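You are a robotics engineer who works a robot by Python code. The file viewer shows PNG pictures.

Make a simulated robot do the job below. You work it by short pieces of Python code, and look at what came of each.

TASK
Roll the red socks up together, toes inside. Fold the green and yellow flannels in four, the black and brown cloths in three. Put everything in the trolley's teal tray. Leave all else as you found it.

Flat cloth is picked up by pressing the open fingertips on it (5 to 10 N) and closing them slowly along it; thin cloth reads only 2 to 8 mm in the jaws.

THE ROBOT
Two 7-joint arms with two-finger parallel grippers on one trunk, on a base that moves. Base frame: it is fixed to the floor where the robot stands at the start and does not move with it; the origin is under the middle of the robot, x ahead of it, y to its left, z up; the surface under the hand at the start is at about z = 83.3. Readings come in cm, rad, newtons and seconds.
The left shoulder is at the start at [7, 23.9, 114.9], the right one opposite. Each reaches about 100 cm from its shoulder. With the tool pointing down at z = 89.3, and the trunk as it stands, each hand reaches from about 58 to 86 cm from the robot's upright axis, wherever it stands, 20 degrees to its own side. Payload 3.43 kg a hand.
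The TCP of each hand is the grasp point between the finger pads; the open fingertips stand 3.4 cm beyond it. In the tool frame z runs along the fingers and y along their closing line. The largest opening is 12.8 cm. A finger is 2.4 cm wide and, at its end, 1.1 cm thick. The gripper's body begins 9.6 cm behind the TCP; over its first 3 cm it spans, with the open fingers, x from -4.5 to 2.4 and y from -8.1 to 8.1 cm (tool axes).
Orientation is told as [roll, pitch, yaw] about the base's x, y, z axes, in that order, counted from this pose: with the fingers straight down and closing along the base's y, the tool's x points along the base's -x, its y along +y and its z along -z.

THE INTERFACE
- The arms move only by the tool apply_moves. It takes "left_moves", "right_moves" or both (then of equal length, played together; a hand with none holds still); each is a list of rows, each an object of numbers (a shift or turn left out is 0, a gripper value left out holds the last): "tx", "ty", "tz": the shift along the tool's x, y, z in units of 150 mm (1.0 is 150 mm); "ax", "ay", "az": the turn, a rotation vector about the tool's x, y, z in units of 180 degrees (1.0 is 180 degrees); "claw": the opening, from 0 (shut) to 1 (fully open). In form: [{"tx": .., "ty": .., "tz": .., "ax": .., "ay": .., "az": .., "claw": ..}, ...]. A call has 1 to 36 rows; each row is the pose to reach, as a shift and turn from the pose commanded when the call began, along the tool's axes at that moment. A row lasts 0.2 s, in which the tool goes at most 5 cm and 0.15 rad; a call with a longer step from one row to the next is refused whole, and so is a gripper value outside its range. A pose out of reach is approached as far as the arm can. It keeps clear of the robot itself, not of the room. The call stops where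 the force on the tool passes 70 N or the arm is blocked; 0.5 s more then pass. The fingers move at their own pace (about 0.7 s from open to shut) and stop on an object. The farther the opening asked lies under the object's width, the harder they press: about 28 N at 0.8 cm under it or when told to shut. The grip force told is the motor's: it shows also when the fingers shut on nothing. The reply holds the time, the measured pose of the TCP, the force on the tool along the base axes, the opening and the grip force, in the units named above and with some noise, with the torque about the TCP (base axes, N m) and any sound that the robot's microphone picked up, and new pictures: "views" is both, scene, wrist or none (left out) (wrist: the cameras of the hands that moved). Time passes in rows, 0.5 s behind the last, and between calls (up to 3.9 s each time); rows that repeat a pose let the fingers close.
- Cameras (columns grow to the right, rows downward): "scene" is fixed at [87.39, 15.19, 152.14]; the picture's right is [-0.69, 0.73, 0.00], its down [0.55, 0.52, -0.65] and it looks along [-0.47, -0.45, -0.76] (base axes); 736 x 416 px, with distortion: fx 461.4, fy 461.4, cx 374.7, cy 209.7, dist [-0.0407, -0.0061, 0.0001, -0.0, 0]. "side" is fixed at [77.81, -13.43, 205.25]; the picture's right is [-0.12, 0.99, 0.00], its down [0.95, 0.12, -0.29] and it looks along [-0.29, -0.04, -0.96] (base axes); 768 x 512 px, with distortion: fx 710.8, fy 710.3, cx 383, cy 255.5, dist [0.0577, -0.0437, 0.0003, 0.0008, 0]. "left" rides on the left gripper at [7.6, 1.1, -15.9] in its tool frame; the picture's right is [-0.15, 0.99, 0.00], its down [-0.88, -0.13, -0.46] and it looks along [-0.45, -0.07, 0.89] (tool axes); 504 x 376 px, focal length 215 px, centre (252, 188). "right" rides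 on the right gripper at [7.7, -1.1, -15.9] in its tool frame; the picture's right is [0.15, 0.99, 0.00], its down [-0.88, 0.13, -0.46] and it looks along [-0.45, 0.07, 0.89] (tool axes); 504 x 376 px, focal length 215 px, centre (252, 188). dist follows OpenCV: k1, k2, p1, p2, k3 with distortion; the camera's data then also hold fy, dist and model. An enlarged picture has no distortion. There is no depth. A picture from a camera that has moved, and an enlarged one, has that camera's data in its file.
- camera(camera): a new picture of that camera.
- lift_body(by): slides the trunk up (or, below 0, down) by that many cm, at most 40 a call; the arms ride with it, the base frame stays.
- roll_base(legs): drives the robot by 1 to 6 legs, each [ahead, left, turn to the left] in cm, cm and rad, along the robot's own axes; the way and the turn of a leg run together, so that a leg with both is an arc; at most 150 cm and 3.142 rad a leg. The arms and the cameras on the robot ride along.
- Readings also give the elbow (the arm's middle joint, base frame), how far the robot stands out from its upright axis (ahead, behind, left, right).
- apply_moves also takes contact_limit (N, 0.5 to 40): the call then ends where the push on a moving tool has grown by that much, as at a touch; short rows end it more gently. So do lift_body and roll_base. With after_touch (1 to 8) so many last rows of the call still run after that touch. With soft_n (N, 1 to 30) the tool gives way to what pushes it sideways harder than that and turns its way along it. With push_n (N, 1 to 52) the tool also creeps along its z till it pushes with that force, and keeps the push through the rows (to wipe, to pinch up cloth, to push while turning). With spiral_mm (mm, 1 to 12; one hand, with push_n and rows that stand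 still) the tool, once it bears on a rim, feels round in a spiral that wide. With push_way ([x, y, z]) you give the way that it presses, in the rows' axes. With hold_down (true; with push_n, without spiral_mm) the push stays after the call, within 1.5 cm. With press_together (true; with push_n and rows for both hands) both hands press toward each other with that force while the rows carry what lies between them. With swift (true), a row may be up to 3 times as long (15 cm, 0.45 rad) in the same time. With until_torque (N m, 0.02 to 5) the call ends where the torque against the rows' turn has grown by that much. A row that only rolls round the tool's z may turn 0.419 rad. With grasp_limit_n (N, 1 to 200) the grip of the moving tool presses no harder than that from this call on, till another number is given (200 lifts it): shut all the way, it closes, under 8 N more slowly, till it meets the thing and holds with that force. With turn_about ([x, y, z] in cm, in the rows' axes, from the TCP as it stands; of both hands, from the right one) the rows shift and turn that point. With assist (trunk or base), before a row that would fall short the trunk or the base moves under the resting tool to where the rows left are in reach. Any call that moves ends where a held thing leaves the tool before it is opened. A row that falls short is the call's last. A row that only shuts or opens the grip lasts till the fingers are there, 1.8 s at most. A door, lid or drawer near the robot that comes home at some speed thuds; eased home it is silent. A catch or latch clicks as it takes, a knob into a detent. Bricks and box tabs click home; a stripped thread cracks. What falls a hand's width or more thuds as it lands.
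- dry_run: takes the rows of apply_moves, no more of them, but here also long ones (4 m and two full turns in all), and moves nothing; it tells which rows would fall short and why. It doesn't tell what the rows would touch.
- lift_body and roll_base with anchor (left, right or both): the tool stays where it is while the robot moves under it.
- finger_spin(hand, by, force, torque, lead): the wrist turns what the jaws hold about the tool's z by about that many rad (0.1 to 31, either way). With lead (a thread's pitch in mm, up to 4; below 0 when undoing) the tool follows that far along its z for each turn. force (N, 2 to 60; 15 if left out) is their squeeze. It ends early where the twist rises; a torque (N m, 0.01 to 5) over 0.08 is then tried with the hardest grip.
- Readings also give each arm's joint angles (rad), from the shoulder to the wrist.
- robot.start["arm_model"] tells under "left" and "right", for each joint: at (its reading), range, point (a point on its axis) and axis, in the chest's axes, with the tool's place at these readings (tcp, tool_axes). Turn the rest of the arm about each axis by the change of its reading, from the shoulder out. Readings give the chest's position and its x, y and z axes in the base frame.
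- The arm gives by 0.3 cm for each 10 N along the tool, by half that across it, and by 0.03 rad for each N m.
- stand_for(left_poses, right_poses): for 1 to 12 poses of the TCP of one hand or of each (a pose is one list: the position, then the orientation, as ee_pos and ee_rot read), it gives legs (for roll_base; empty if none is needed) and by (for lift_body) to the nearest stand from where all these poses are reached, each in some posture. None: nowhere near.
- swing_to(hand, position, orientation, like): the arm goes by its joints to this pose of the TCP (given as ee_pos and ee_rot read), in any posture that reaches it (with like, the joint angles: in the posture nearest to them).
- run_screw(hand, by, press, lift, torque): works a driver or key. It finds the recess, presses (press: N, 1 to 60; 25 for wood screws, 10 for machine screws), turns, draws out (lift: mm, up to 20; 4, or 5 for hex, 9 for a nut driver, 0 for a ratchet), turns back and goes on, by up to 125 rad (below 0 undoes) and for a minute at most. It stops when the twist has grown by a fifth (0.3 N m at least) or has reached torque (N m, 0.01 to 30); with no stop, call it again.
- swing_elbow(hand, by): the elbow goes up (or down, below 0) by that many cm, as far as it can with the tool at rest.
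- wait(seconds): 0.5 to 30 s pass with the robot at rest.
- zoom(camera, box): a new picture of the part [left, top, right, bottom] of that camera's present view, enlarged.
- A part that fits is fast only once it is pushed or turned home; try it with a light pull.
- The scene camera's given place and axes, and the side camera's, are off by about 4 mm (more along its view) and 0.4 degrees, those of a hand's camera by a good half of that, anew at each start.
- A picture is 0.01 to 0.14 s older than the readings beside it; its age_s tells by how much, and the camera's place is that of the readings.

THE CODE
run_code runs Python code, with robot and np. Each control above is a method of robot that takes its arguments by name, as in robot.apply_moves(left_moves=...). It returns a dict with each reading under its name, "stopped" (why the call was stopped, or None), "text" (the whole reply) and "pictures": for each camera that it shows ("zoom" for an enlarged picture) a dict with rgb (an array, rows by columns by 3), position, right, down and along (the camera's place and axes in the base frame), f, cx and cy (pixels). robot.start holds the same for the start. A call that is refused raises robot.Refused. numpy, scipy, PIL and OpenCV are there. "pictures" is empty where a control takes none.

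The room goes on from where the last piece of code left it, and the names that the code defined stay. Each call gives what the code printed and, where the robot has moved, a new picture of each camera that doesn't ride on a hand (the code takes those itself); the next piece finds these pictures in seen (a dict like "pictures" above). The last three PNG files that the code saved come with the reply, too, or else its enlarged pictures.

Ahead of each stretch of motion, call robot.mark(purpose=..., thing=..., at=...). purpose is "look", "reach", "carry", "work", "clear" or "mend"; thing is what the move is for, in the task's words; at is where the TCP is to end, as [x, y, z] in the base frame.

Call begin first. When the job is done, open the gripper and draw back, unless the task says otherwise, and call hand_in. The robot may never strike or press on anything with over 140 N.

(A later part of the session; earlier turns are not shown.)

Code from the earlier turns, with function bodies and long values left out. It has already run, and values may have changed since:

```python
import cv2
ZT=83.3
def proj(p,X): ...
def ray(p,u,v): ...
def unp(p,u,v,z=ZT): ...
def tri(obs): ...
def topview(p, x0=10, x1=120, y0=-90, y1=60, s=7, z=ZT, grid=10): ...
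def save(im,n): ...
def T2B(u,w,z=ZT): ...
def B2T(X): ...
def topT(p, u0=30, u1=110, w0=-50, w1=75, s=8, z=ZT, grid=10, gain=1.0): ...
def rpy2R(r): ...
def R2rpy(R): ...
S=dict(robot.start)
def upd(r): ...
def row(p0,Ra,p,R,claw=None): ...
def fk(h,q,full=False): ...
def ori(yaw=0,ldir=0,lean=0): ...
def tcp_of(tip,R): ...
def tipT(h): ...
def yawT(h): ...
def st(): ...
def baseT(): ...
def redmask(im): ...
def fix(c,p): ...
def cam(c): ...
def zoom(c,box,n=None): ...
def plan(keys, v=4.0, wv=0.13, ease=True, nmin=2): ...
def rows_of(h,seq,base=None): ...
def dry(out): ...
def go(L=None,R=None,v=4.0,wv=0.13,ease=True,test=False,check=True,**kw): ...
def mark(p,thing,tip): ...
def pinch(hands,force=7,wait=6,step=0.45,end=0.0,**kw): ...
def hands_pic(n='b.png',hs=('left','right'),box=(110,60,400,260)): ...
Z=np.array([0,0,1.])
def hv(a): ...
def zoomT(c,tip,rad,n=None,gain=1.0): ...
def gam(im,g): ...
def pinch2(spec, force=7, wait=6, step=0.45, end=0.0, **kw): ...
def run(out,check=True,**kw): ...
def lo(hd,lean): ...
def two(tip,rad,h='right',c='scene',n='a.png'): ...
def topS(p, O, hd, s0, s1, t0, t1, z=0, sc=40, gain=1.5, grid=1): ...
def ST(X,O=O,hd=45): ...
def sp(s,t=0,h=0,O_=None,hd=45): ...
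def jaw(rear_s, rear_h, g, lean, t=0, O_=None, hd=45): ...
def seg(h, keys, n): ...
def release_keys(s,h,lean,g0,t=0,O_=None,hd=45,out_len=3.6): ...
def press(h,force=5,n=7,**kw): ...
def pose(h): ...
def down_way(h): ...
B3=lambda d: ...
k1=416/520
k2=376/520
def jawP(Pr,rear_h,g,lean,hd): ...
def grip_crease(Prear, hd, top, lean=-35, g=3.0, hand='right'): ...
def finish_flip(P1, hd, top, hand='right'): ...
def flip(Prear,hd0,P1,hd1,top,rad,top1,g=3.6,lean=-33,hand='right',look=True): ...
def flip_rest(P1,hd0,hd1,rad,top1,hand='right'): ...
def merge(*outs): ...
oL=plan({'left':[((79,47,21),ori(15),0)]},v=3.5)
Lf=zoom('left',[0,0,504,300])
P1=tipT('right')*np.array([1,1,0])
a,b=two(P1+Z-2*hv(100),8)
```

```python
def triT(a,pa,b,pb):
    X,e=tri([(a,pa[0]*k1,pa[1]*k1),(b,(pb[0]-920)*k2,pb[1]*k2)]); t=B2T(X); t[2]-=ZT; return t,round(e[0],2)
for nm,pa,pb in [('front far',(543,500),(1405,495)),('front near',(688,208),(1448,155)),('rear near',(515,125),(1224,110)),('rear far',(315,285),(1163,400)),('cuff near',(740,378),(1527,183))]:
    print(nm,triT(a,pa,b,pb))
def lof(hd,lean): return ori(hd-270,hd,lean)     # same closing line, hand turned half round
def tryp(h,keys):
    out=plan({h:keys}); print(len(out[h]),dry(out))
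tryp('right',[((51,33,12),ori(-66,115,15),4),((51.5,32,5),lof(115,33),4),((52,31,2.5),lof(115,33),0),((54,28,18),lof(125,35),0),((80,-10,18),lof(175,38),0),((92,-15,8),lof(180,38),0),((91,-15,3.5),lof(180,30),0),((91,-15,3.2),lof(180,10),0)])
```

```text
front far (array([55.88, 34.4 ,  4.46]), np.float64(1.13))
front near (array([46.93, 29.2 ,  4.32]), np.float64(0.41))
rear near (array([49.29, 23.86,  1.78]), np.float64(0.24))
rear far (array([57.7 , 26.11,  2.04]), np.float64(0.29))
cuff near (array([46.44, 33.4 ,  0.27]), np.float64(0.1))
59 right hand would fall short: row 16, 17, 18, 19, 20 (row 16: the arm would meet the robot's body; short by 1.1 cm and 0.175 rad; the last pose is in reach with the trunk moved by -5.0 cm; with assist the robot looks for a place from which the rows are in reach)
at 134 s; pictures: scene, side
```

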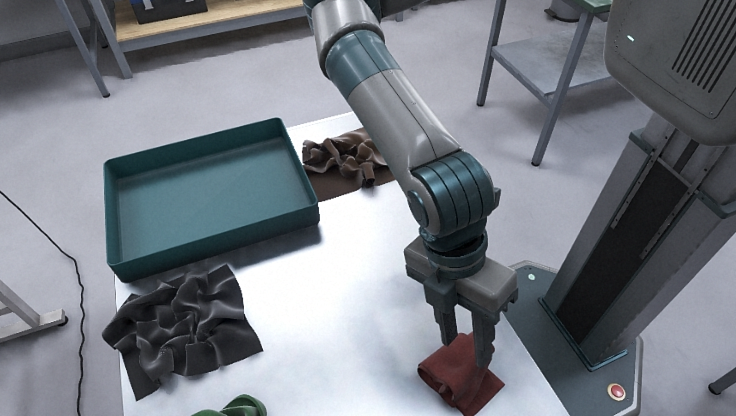

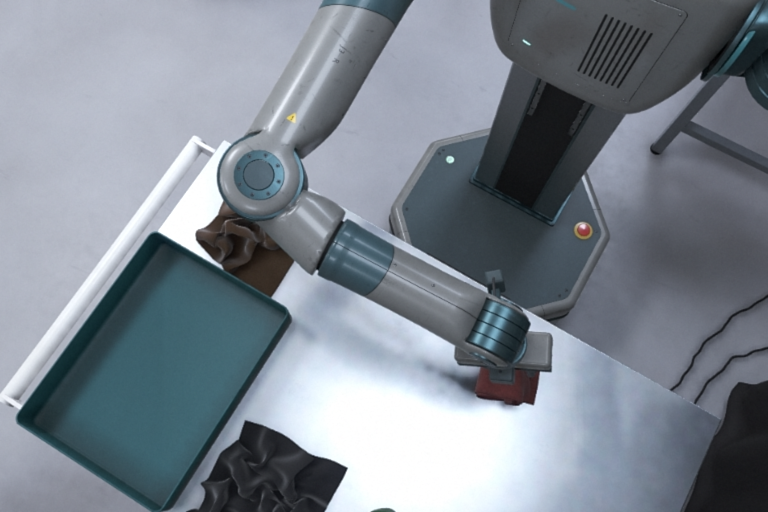

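```python
hd=118; e=hv(hd); Pf=np.array([51.6,31.7,0])
Gc=Pf-1.9*e
keys=[(Gc+2.0*e+10*Z,ori(-66,hd,8),5.5),(Gc+1.6*e+6.5*Z,lof(hd,19),6.0),(Gc+0.9*e+3.0*Z,lof(hd,20),5.8),(Gc+0.2*e+2.3*Z,lof(hd,20),5.4)]
tryp('right',keys+[(Gc+2.3*Z,None,0),(Gc+np.array([1,-2,10]),lof(120,20),0),((60,20,18),lof(135,24),0),((80,-10,18),lof(175,34),0),((88,-15,10),lof(180,38),0),((92,-15,7),lof(180,38),0),((91,-15,3.5),lof(180,34),0),((91,-15,3.2),lof(180,20),0)])
```

```text
50 every row is in reach
at 134 s; pictures: scene, side
```

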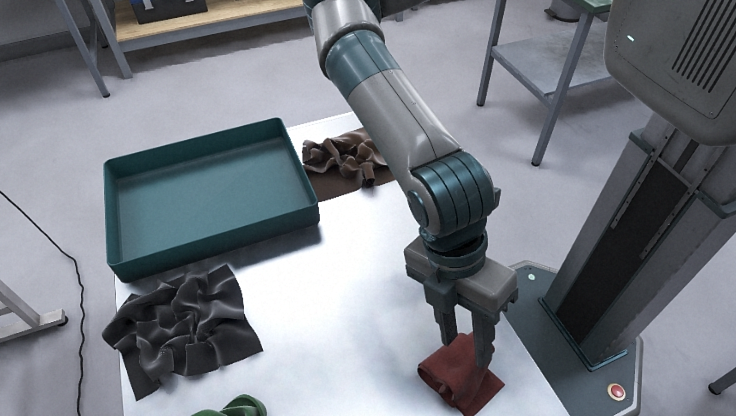

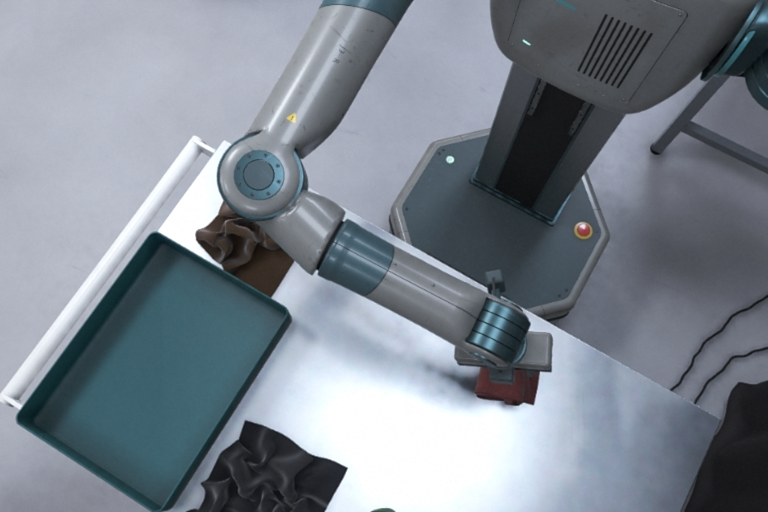

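```python
mark('reach','red socks',Gc+2.3*Z)
keys=[(Gc+1.0*e+9.5*Z,ori(-66,hd,4),5.5),(Gc+1.6*e+7.3*Z,lof(hd,19),6.0),(Gc+1.0*e+3.2*Z,lof(hd,20),5.8),(Gc+0.3*e+2.35*Z,lof(hd,20),5.4)]
out=plan({'right':keys},v=[3,3,2,1.2],wv=0.145)
c=(Gc+2.3*Z,lof(hd,20),0)
out['right']+=seg('right',[keys[-1],(c[0],c[1],1.2),c,c],[4,1,1]); run(out); print(S['right_gripper_width'])
assert S['right_gripper_width']>0.4
mark('carry','red socks',(91,-15,3.5))
go(R=[(Gc+np.array([0.3,-0.8,9]),lof(120,22),0),((60,20,18),lof(135,28),0),((78,-9,18),lof(175,36),0),((85,-15,17),lof(180,38),0)],v=[2,3,3.5,3])
st(); a,b=two(tipT('right')-5*Z,11)
z=zoomT('side',tipT('right')-5*Z,16,'b.png',1.4)
```

```text
1.13
left tip [79.05 46.84 21.02] yaw 15 w 0.0 g 22.0 F [-0.3, 0.4, 0.0] q [ 1.53  0.65 -1.51  1.18 -1.62  1.59 -2.34]
right tip [ 84.95 -15.03  16.87] yaw -90 w 1.08 g 28.0 F [-0.2, -1.2, -0.4] q [ 1.69  0.74 -2.05  1.65 -2.21  0.82 -0.29]
at 154 s; pictures: scene, side, a.png, b.png
```

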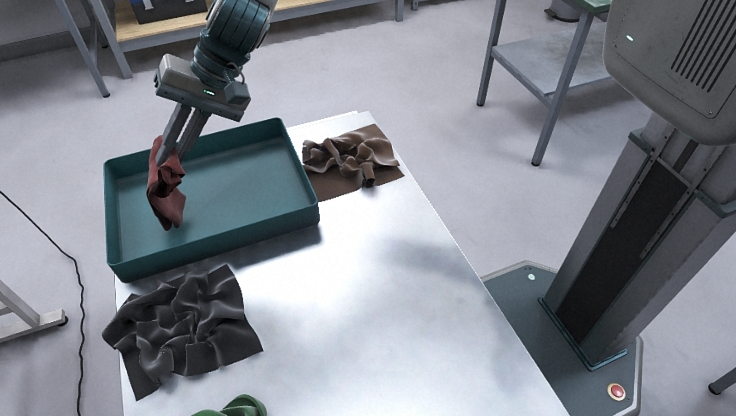

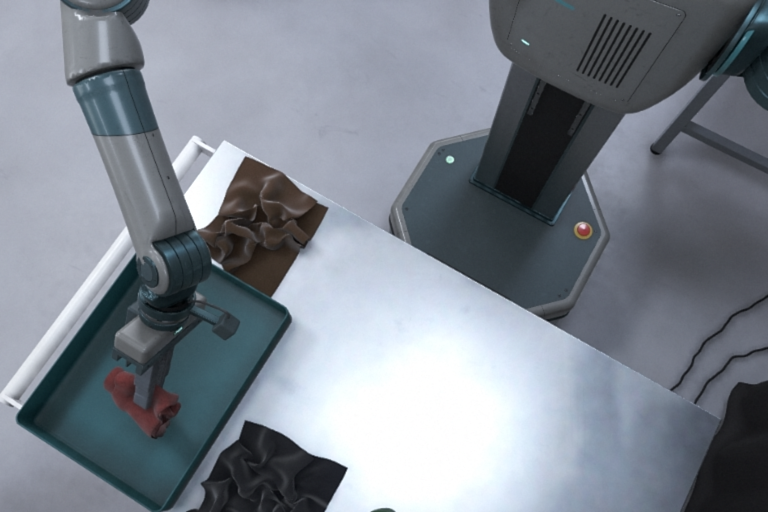

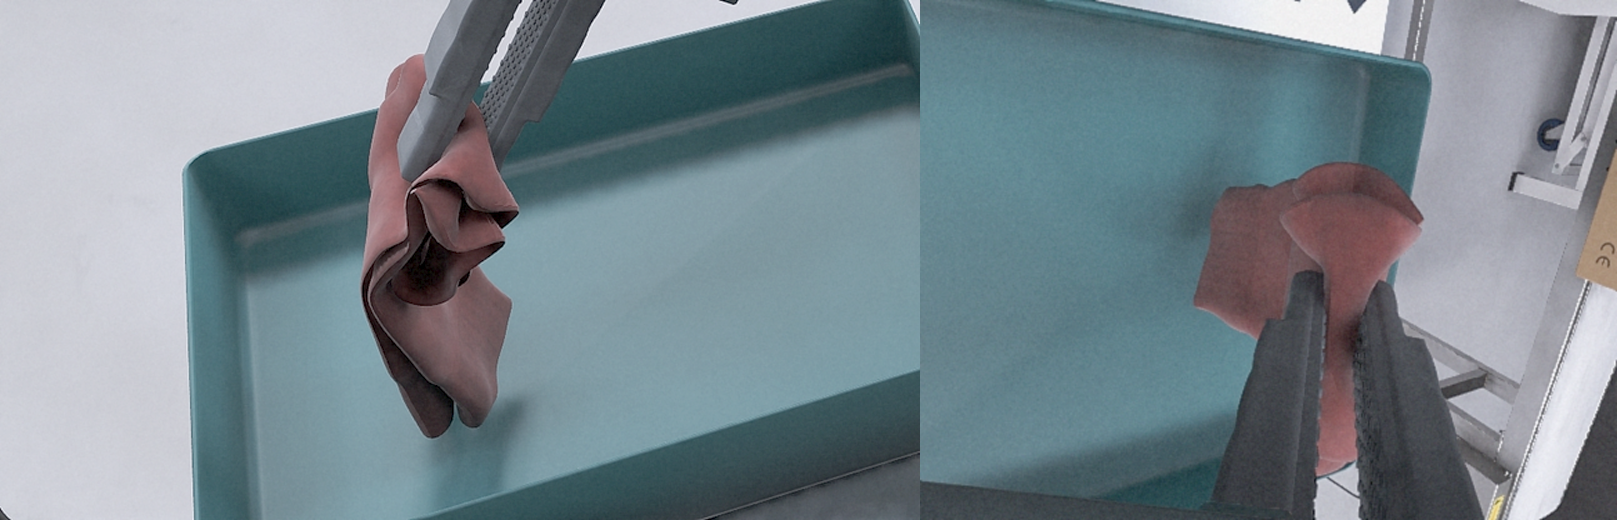

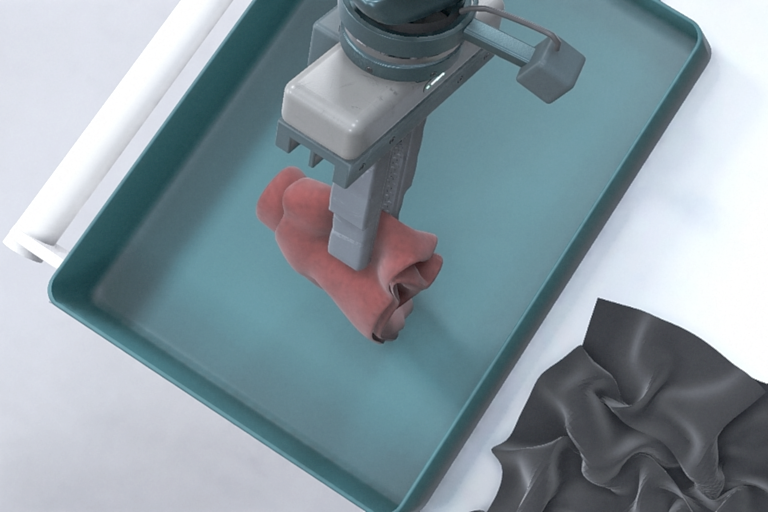

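```python
go(R=[((90.3,-14.5,12.8),lof(180,38),0),((93.3,-14.3,9.6),lof(180,38),0),((94.8,-14.3,6.8),lof(180,40),0),((93.6,-14.3,4.6),lof(180,44),0),((91.9,-14.3,3.5),lof(180,42),0)],v=1.6)
st(); a,b=two((93,-14.3,2.5),8)
```

```text
left tip [79.04 46.86 21.02] yaw 15 w 0.0 g 22.0 F [-0.1, 0.5, -0.4] q [ 1.53  0.65 -1.51  1.19 -1.62  1.59 -2.34]
right tip [ 91.92 -14.34   3.63] yaw -90 w 1.08 g 27.6 F [0.2, -1.2, -0.2] q [ 1.4   0.56 -2.    1.22 -2.4   0.59 -0.26]
at 158 s; pictures: scene, side, a.png
```

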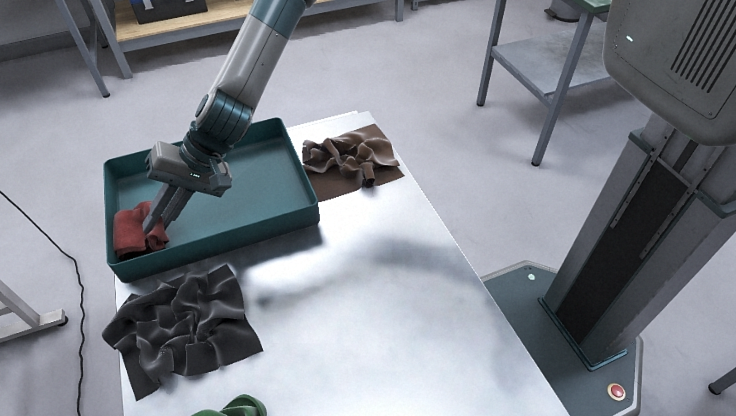

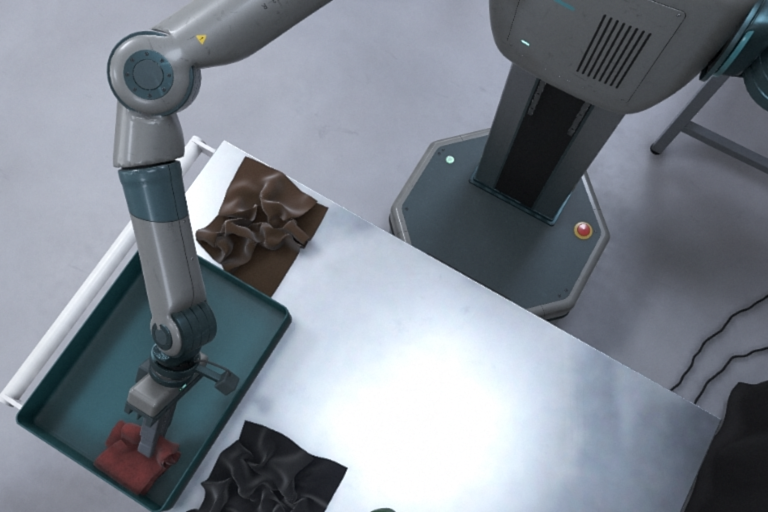

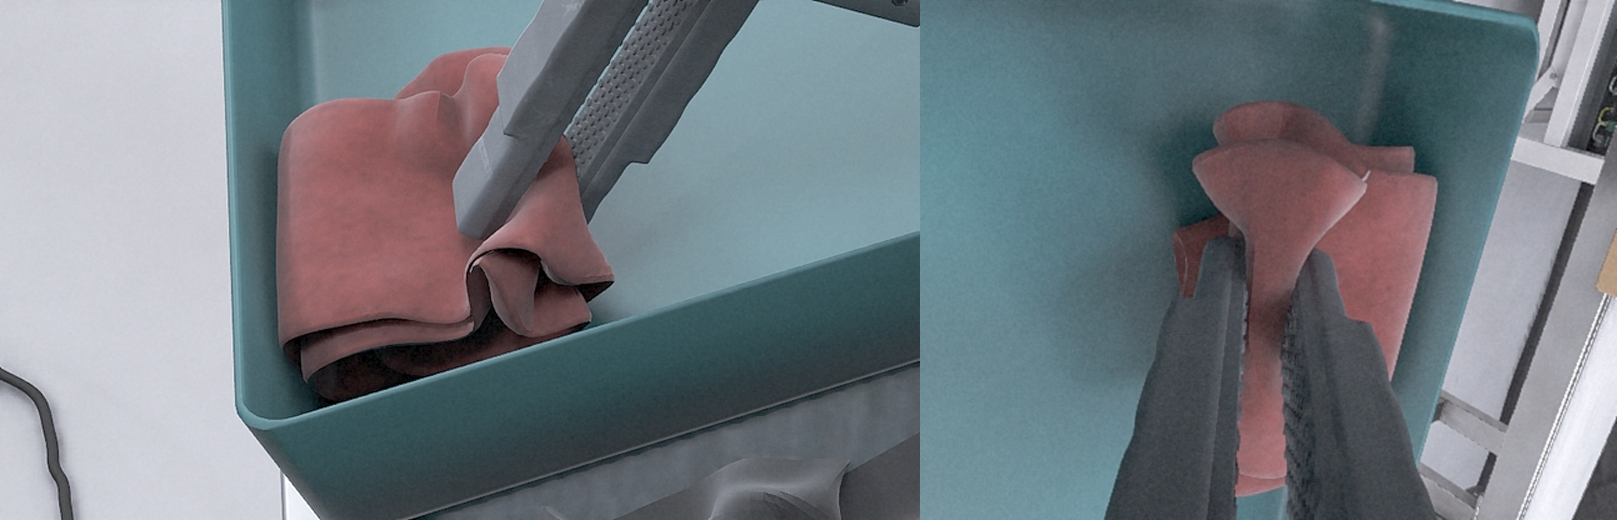

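```python
def jawF(Pr,rear_h,g,lean,hd):
    t=jawP(np.array(Pr,float),rear_h,g,lean,hd); return (t[0],lof(hd,lean),g)
mark('clear','red socks',(76,-10,18))
out=plan({'right':[((91.4,-14.3,3.2),lof(180,23),0)]},v=1.2)
k=[((91.4,-14.3,3.2),lof(180,23),1.1),jawF((91.9,-14.3),3.5,1.8,23,180),jawF((91.9,-14.3),3.7,4.8,22,180),jawF((90.9,-14.3),4.1,5.2,22,180),jawF((89.7,-14.3),4.4,5.2,22,180),jawF((88.5,-14.3),7,5.2,22,180)]
out['right']+=seg('right',k,[1,3,2,2,2]); run(out)
go(R=[((78,-10,16),lof(180,18),4),((70,3,20),ori(-60,180,10),4)],v=4)
st(); a=zoomT('scene',(93,-15,2),9); b=zoomT('side',(93,-15,2),9)
save(np.hstack([gam(cv2.resize(x['rgb'],(int(x['rgb'].shape[1]*520/x['rgb'].shape[0]),520)),1.5) for x in (a,b)]),'a.png')
Lf=zoom('left',[80,70,350,240]); save(gam(cv2.resize(Lf['rgb'],None,fx=2.5,fy=2.5,interpolation=cv2.INTER_CUBIC),1.4),'c.png')
```

```text
left tip [79.04 46.9  21.  ] yaw 15 w 0.0 g 22.2 F [-0.1, -0.1, -0.1] q [ 1.53  0.65 -1.51  1.18 -1.62  1.59 -2.34]
right tip [70.1   2.98 20.13] yaw -60 w 4.05 g 0.0 F [-0.3, -0.5, -0.4] q [ 1.86  0.43 -2.06  1.75 -1.54  1.12 -0.81]
at 165 s; pictures: scene, side, a.png, c.png
```

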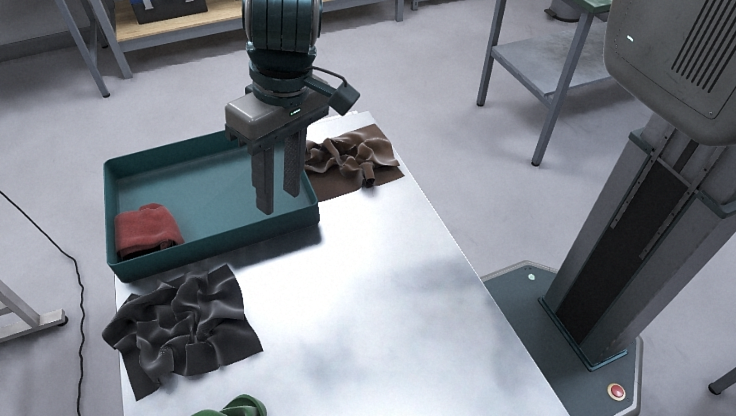

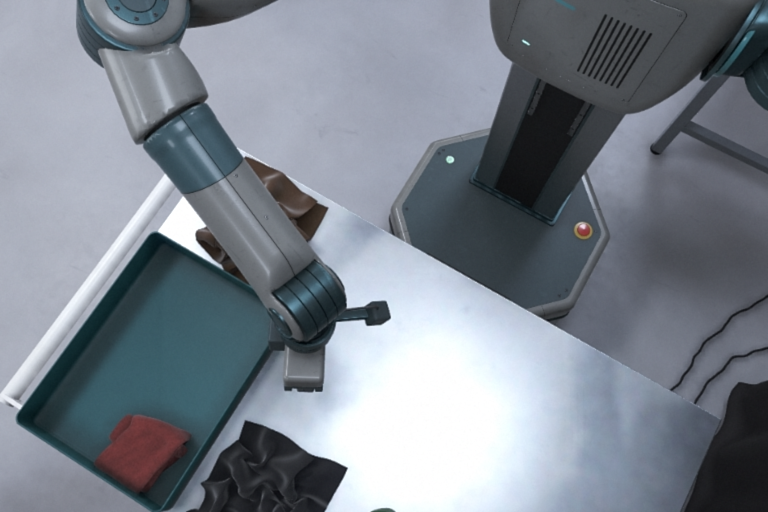

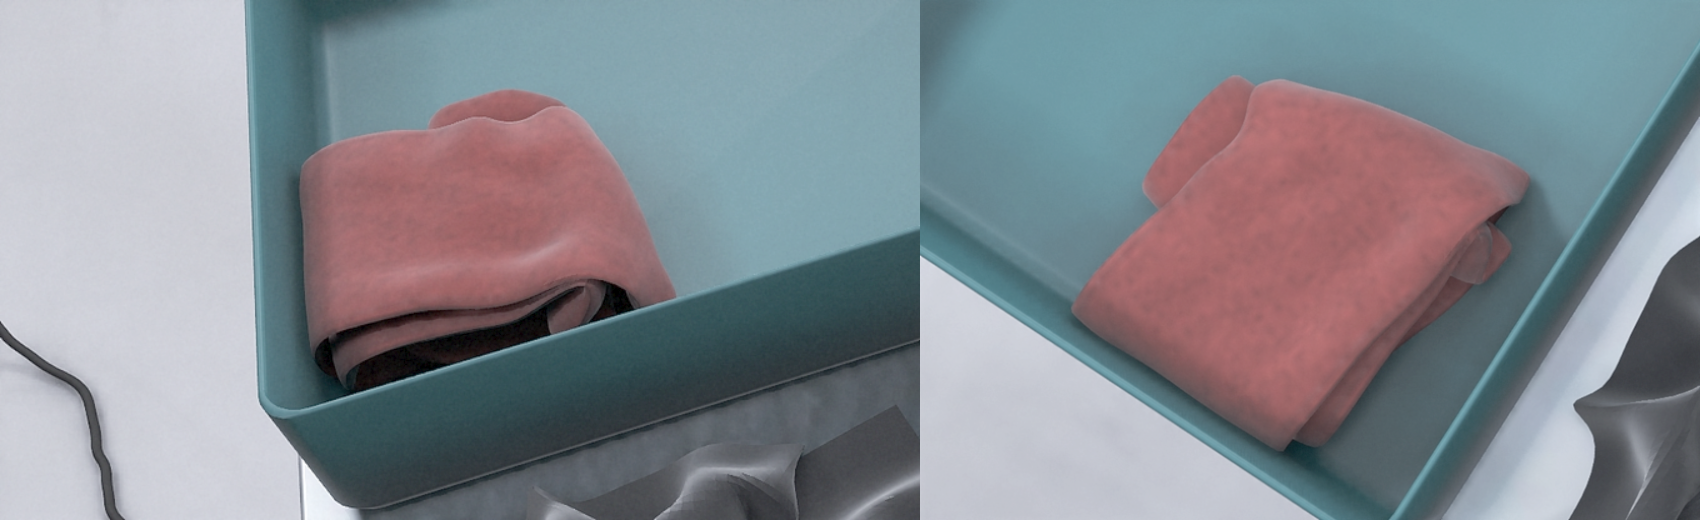

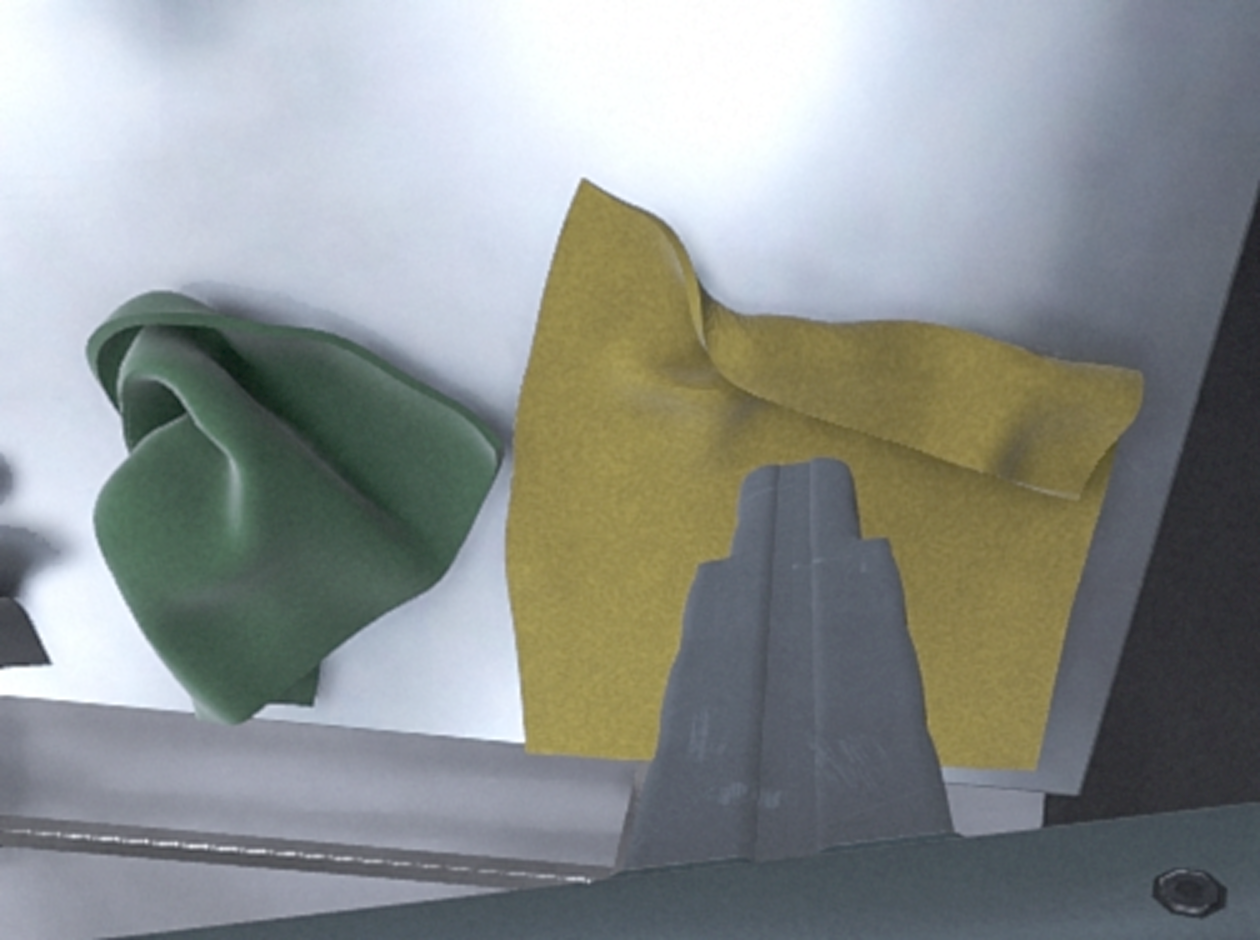

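```python
save(np.hstack([topT(b,82,102,-28,-4,s=30,grid=2,z=ZT+3,gain=1.5),topT(a,82,102,-28,-4,s=30,grid=2,z=ZT+3,gain=1.5)]),'a.png')
def tri2(a,pa,b,pb,H=520):
    ka=a['rgb'].shape[0]/H; kb=b['rgb'].shape[0]/H; off=int(a['rgb'].shape[1]/ka)
    X,e=tri([(a,pa[0]*ka,pa[1]*ka),(b,(pb[0]-off)*kb,pb[1]*kb)]); t=B2T(X); t[2]-=ZT; return t,round(e[0],2)
for nm,pa,pb in [('rear right',(303,160),(1073,308)),('rear left',(316,348),(1285,452)),('front right',(570,108),(1262,84)),('core tip',(585,288),(1488,225)),('front left',(676,298),(1529,180)),('core end rear',(432,124),(1143,188))]:
    print(nm,tri2(a,pa,b,pb))
```

```text
rear right (array([ 97.84, -20.69,   3.49]), np.float64(0.26))
rear left (array([ 97.91, -11.9 ,   3.28]), np.float64(0.3))
front right (array([ 88.7 , -19.64,   3.41]), np.float64(0.2))
core tip (array([88.68, -9.98,  4.44]), np.float64(0.03))
front left (array([ 86.64, -10.22,   2.3 ]), np.float64(0.31))
core end rear (array([ 93.57, -21.19,   3.02]), np.float64(0.25))
at 165 s; pictures: a.png
```

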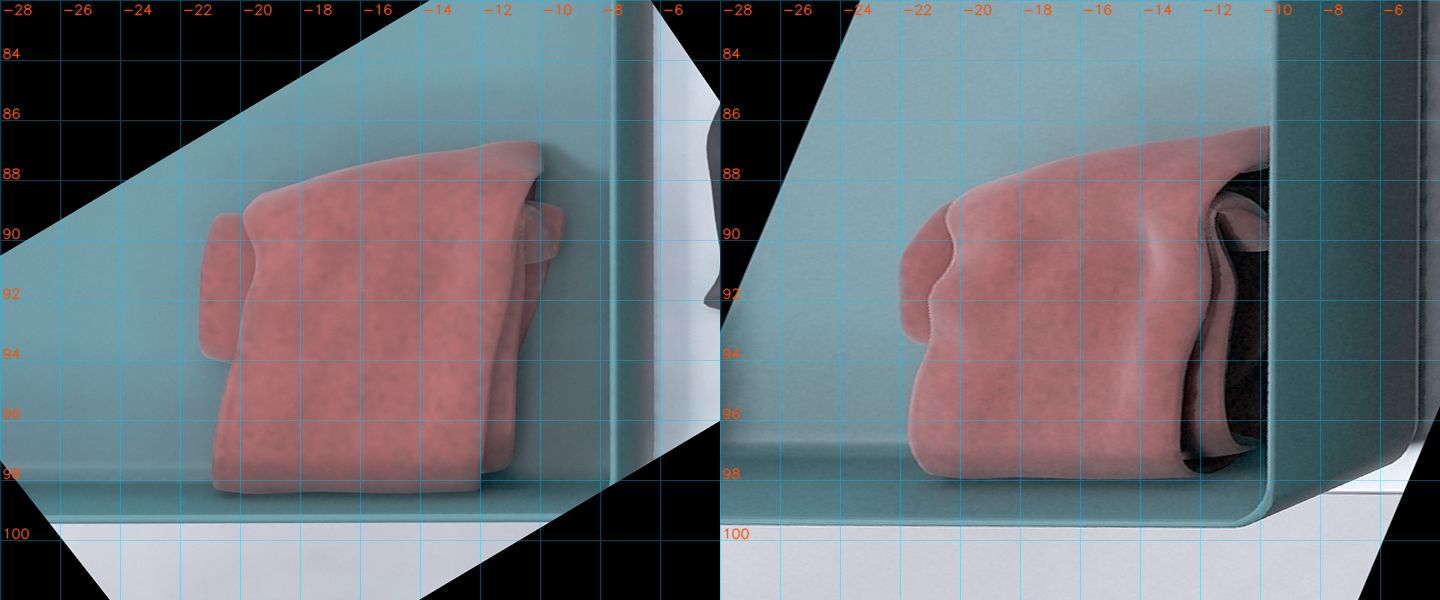

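```python
mark('mend','red socks',(69,-24,3.5))
wc=-15.4
keys=[((82,-12,12),ori(-84,180,20),6.5),((88.6,wc,6.5),lof(180,22),6.8),((89.3,wc,2.8),lof(180,21),6.6),((89.7,wc,2.05),lof(180,21),6.2)]
out=plan({'right':keys},v=[4,3,2,1.2],wv=0.145)
c=((90.3,wc,2.15),lof(180,21),0)
out['right']+=seg('right',[keys[-1],(c[0],c[1],1.2),c,c],[5,1,1]); run(out); print(S['right_gripper_width'])
assert S['right_gripper_width']>0.5
go(R=[((89.5,-15.6,9),lof(180,24),0),((83,-17,17),lof(150,26),0),((72,-17.5,17),lof(100,28),0),((69.3,-18,14.5),lof(90,28),0)],v=[2,3,3,2])
st(); a,b=two(tipT('right')-5*Z,11)
```

```text
0.89
left tip [79.04 46.87 21.02] yaw 15 w 0.0 g 22.0 F [0.6, -0.5, 0.5] q [ 1.53  0.65 -1.51  1.19 -1.62  1.59 -2.34]
right tip [ 69.24 -17.88  14.45] yaw -180 w 0.81 g 28.1 F [0.7, 0.1, 0.0] q [ 1.76  0.51 -2.18  1.61 -1.65  1.48  1.08]
at 174 s; pictures: scene, side, a.png
```

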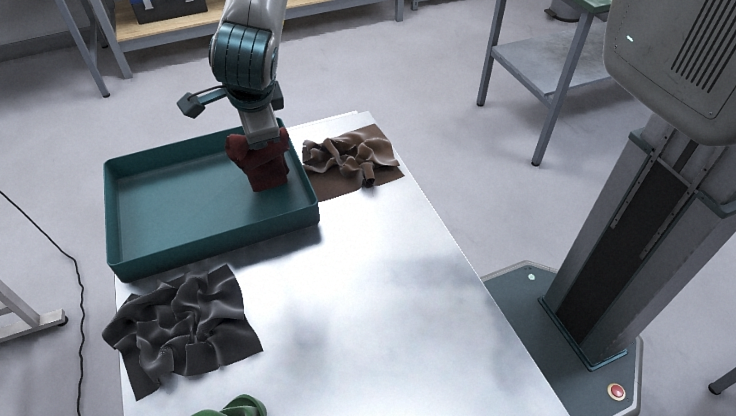

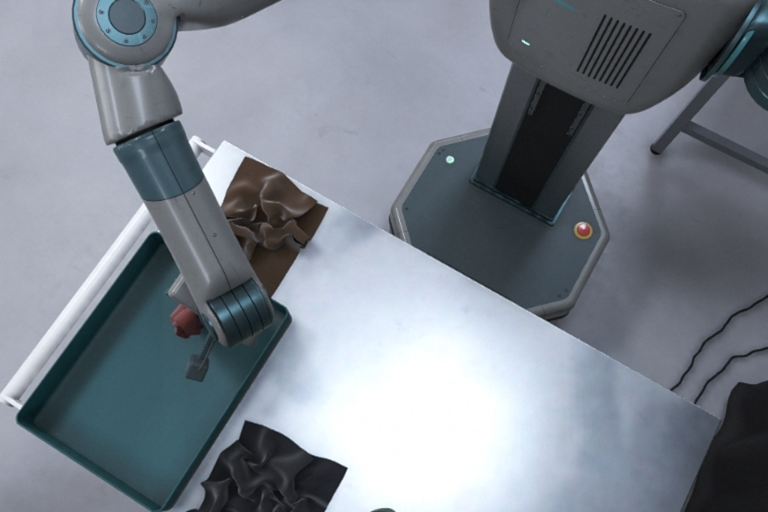

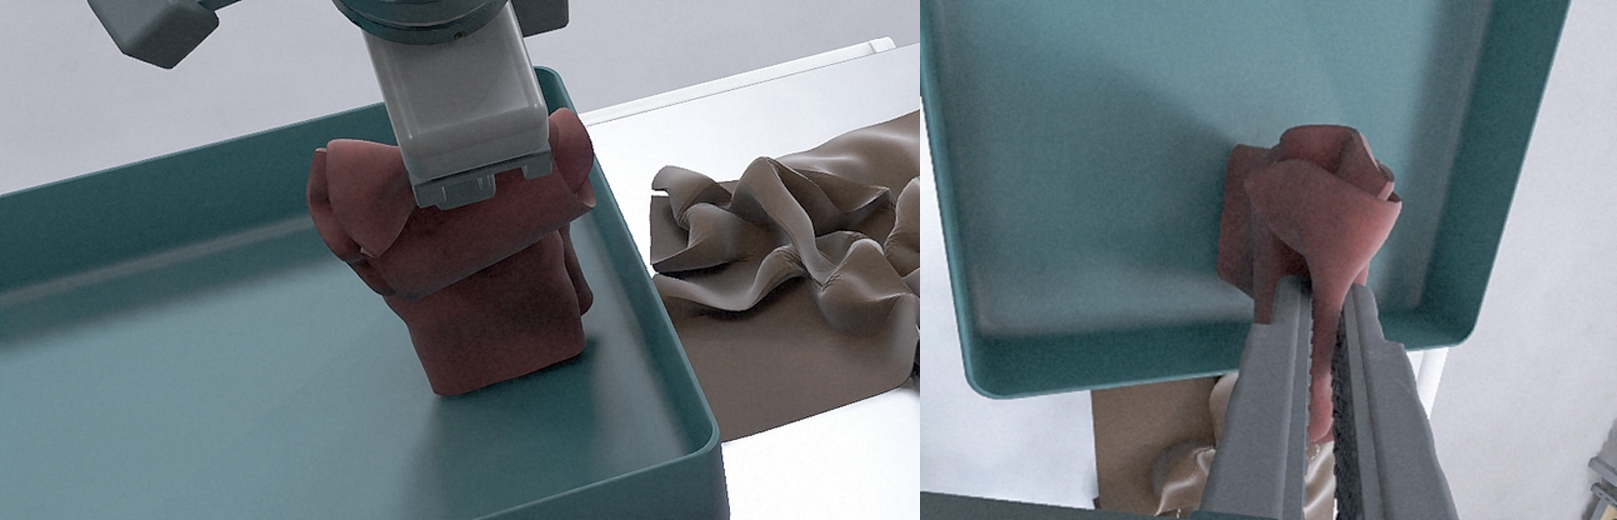

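```python
u0=69.5
k=[((u0,-21,11.3),lof(90,28),0),((u0,-24.8,7.8),lof(90,28),0),((u0,-27,5.6),lof(90,30),0),((u0,-26.0,4.3),lof(90,36),0),((u0,-24.8,3.4),lof(90,26),0),((u0,-24.6,3.0),lof(90,4),0)]
out=plan({'right':k},v=1.6)
kk=[(k[-1][0],k[-1][1],0.85),jawF((u0,-25.0,0),3.1,1.6,2,90),jawF((u0,-25.0,0),3.3,4.6,-2,90),jawF((u0,-24.4,0),4.0,5,-4,90),jawF((u0,-24.4,0),6.0,5,-6,90),jawF((u0,-27,0),9,5,-8,90)]
out['right']+=seg('right',kk,[1,3,2,2,2]); run(out)
st(); a,b=two((u0,-24,2),9)
save(np.hstack([topT(p,60,80,-38,-10,s=25,grid=2,z=ZT+3,gain=1.5) for p in (zoomT('right',(u0,-24,2),14),zoomT('scene',(u0,-24,2),14))]),'b.png')
```

```text
left tip [79.04 46.8  21.03] yaw 15 w 0.0 g 22.1 F [0.6, 0.0, 0.3] q [ 1.52  0.64 -1.51  1.18 -1.62  1.59 -2.34]
right tip [ 69.46 -24.57   9.36] yaw -180 w 5.05 g 0.1 F [-0.4, 0.2, -0.5] q [ 1.53  0.93 -1.86  1.48 -1.45  1.17  0.52]
at 182 s; pictures: scene, side, a.png, b.png
```

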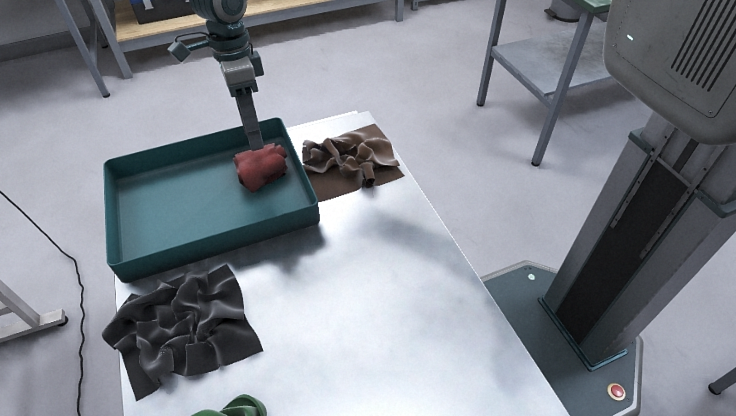

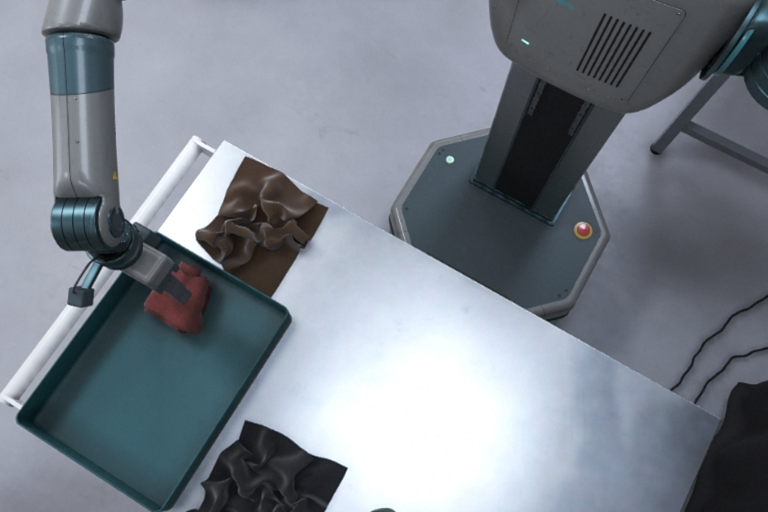

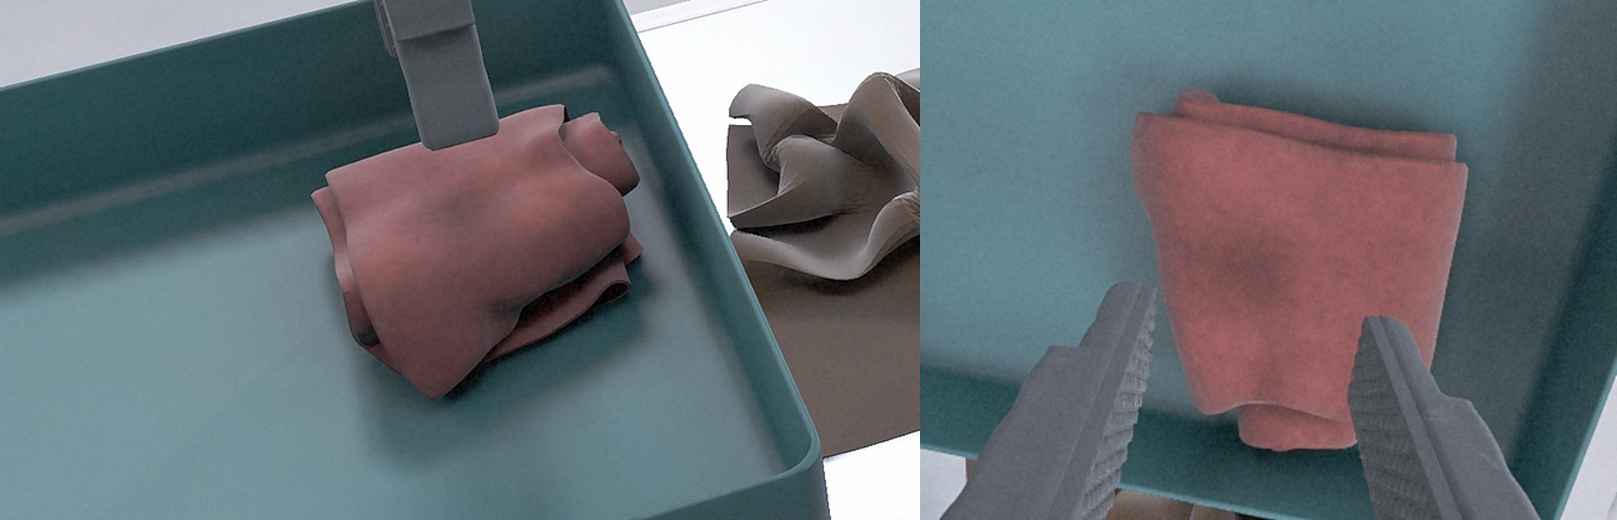

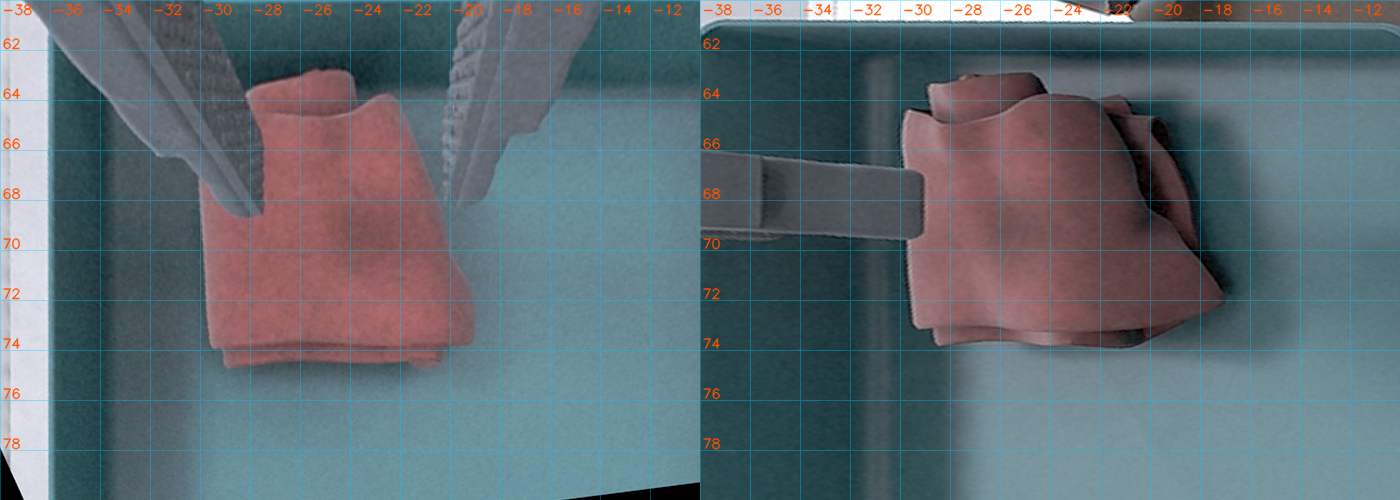

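```python
u0=69.0
go(R=[((u0,-29.6,6.0),lof(90,-8),0),((u0,-29.3,3.0),lof(90,-8),0),((u0,-25,3.1),lof(90,-4),0),((u0,-21,2.9),lof(90,0),0),((u0,-17.5,2.5),lof(90,4),0),((u0,-17.2,5.0),lof(90,4),0),((u0,-20,8),lof(90,0),0)],v=[3,1.5,1.3,1.3,1.3,2,3])
st(); a,b=two((u0,-20,2),10)
save(np.hstack([topT(p,60,80,-34,-6,s=25,grid=2,z=ZT+3,gain=1.5) for p in (zoomT('right',(u0,-20,2),14),zoomT('scene',(u0,-20,2),14))]),'b.png')
```

```text
left tip [79.04 46.82 21.01] yaw 15 w 0.0 g 21.5 F [0.1, -0.3, 0.0] q [ 1.53  0.64 -1.51  1.18 -1.62  1.59 -2.34]
right tip [ 69.02 -19.91   8.04] yaw 180 w 0.0 g 19.5 F [-0.5, 0.2, -0.3] q [ 1.54  0.82 -1.92  1.57 -1.59  1.21  0.76]
at 186 s; pictures: scene, side, a.png, b.png
```

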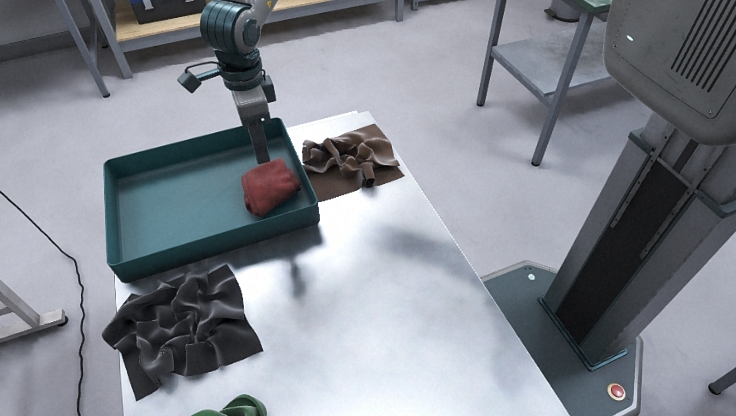

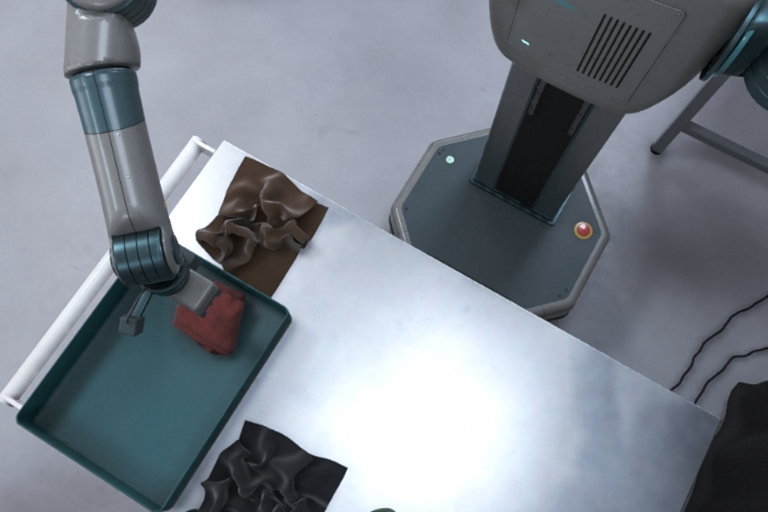

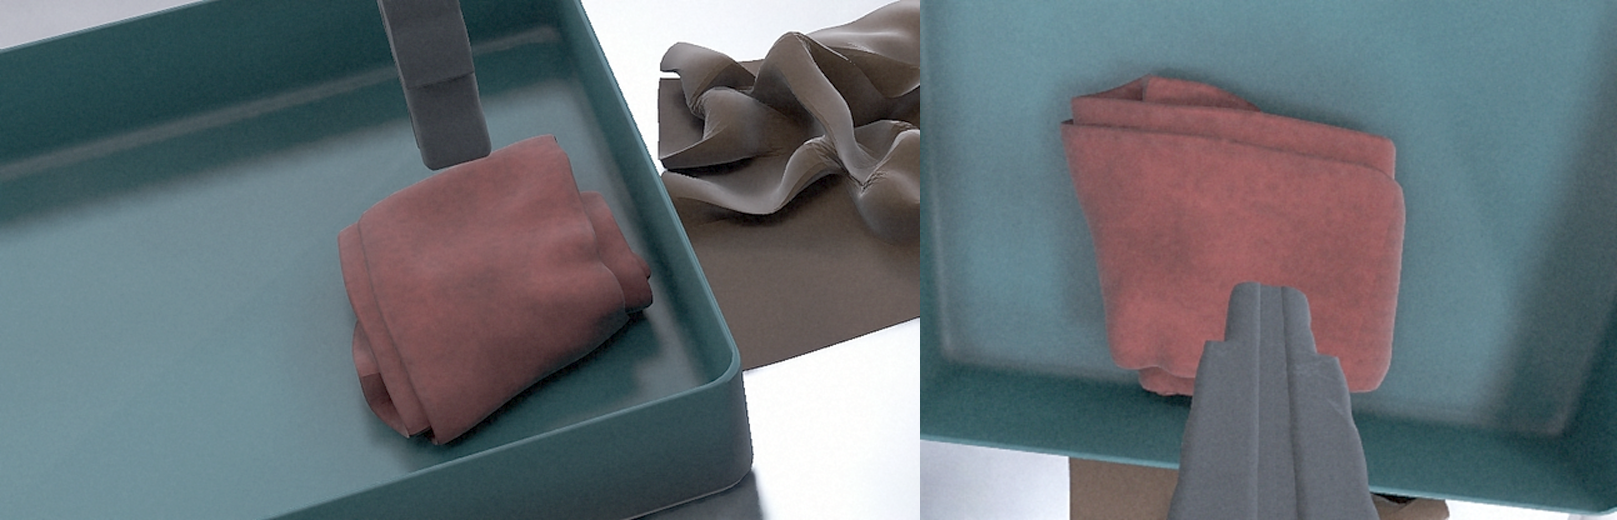

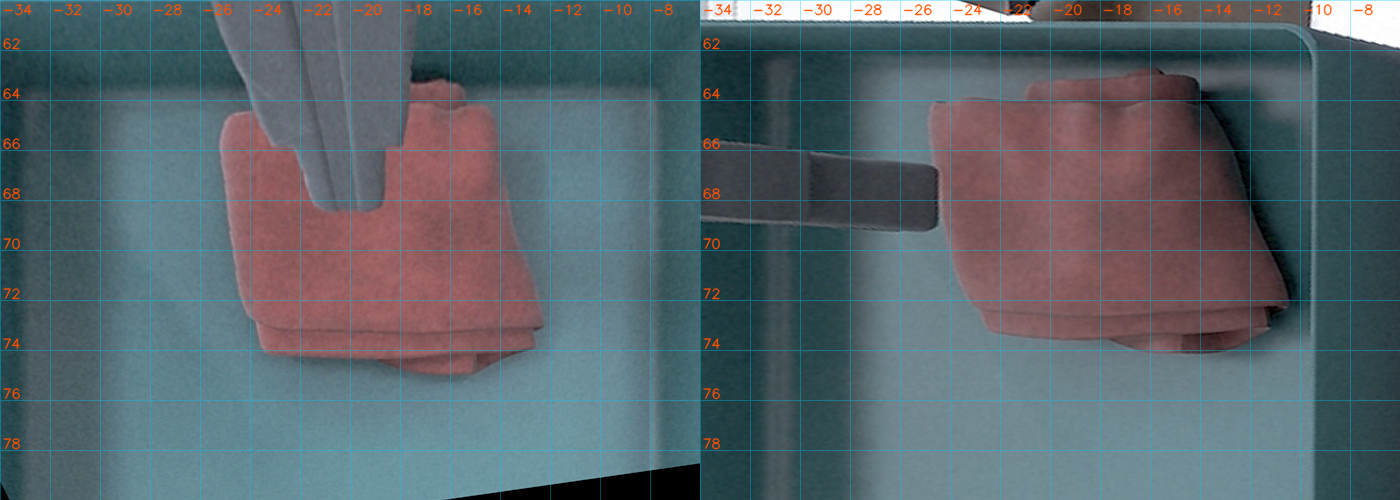

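```python
u0=68.4
go(R=[((u0,-22.3,5.2),lof(90,-5),0),((u0,-22.0,2.5),lof(90,-5),0),((u0,-18,2.8),lof(90,-3),0),((u0,-14.5,3.0),lof(90,0),0),((u0,-11.8,2.9),lof(90,0),0),((u0,-11.8,5.5),lof(90,0),0),((u0+1,-14,10),lof(90,-5),0)],v=[3,1.5,1.3,1.3,1.3,2,3])
st(); a,b=two((u0,-14,2),10)
save(np.hstack([topT(p,60,80,-28,-4,s=25,grid=2,z=ZT+3,gain=1.5) for p in (zoomT('right',(u0,-15,2),14),zoomT('side',(u0,-15,2),14))]),'b.png')
```

```text
left tip [79.05 46.85 21.01] yaw 15 w 0.0 g 21.8 F [0.1, 0.0, -0.1] q [ 1.53  0.64 -1.51  1.18 -1.62  1.59 -2.34]
right tip [ 69.38 -14.     9.96] yaw 180 w 0.0 g 19.7 F [-0.7, 0.2, -0.4] q [ 1.56  0.77 -1.88  1.59 -1.53  1.19  0.81]
at 190 s; pictures: scene, side, a.png, b.png
```

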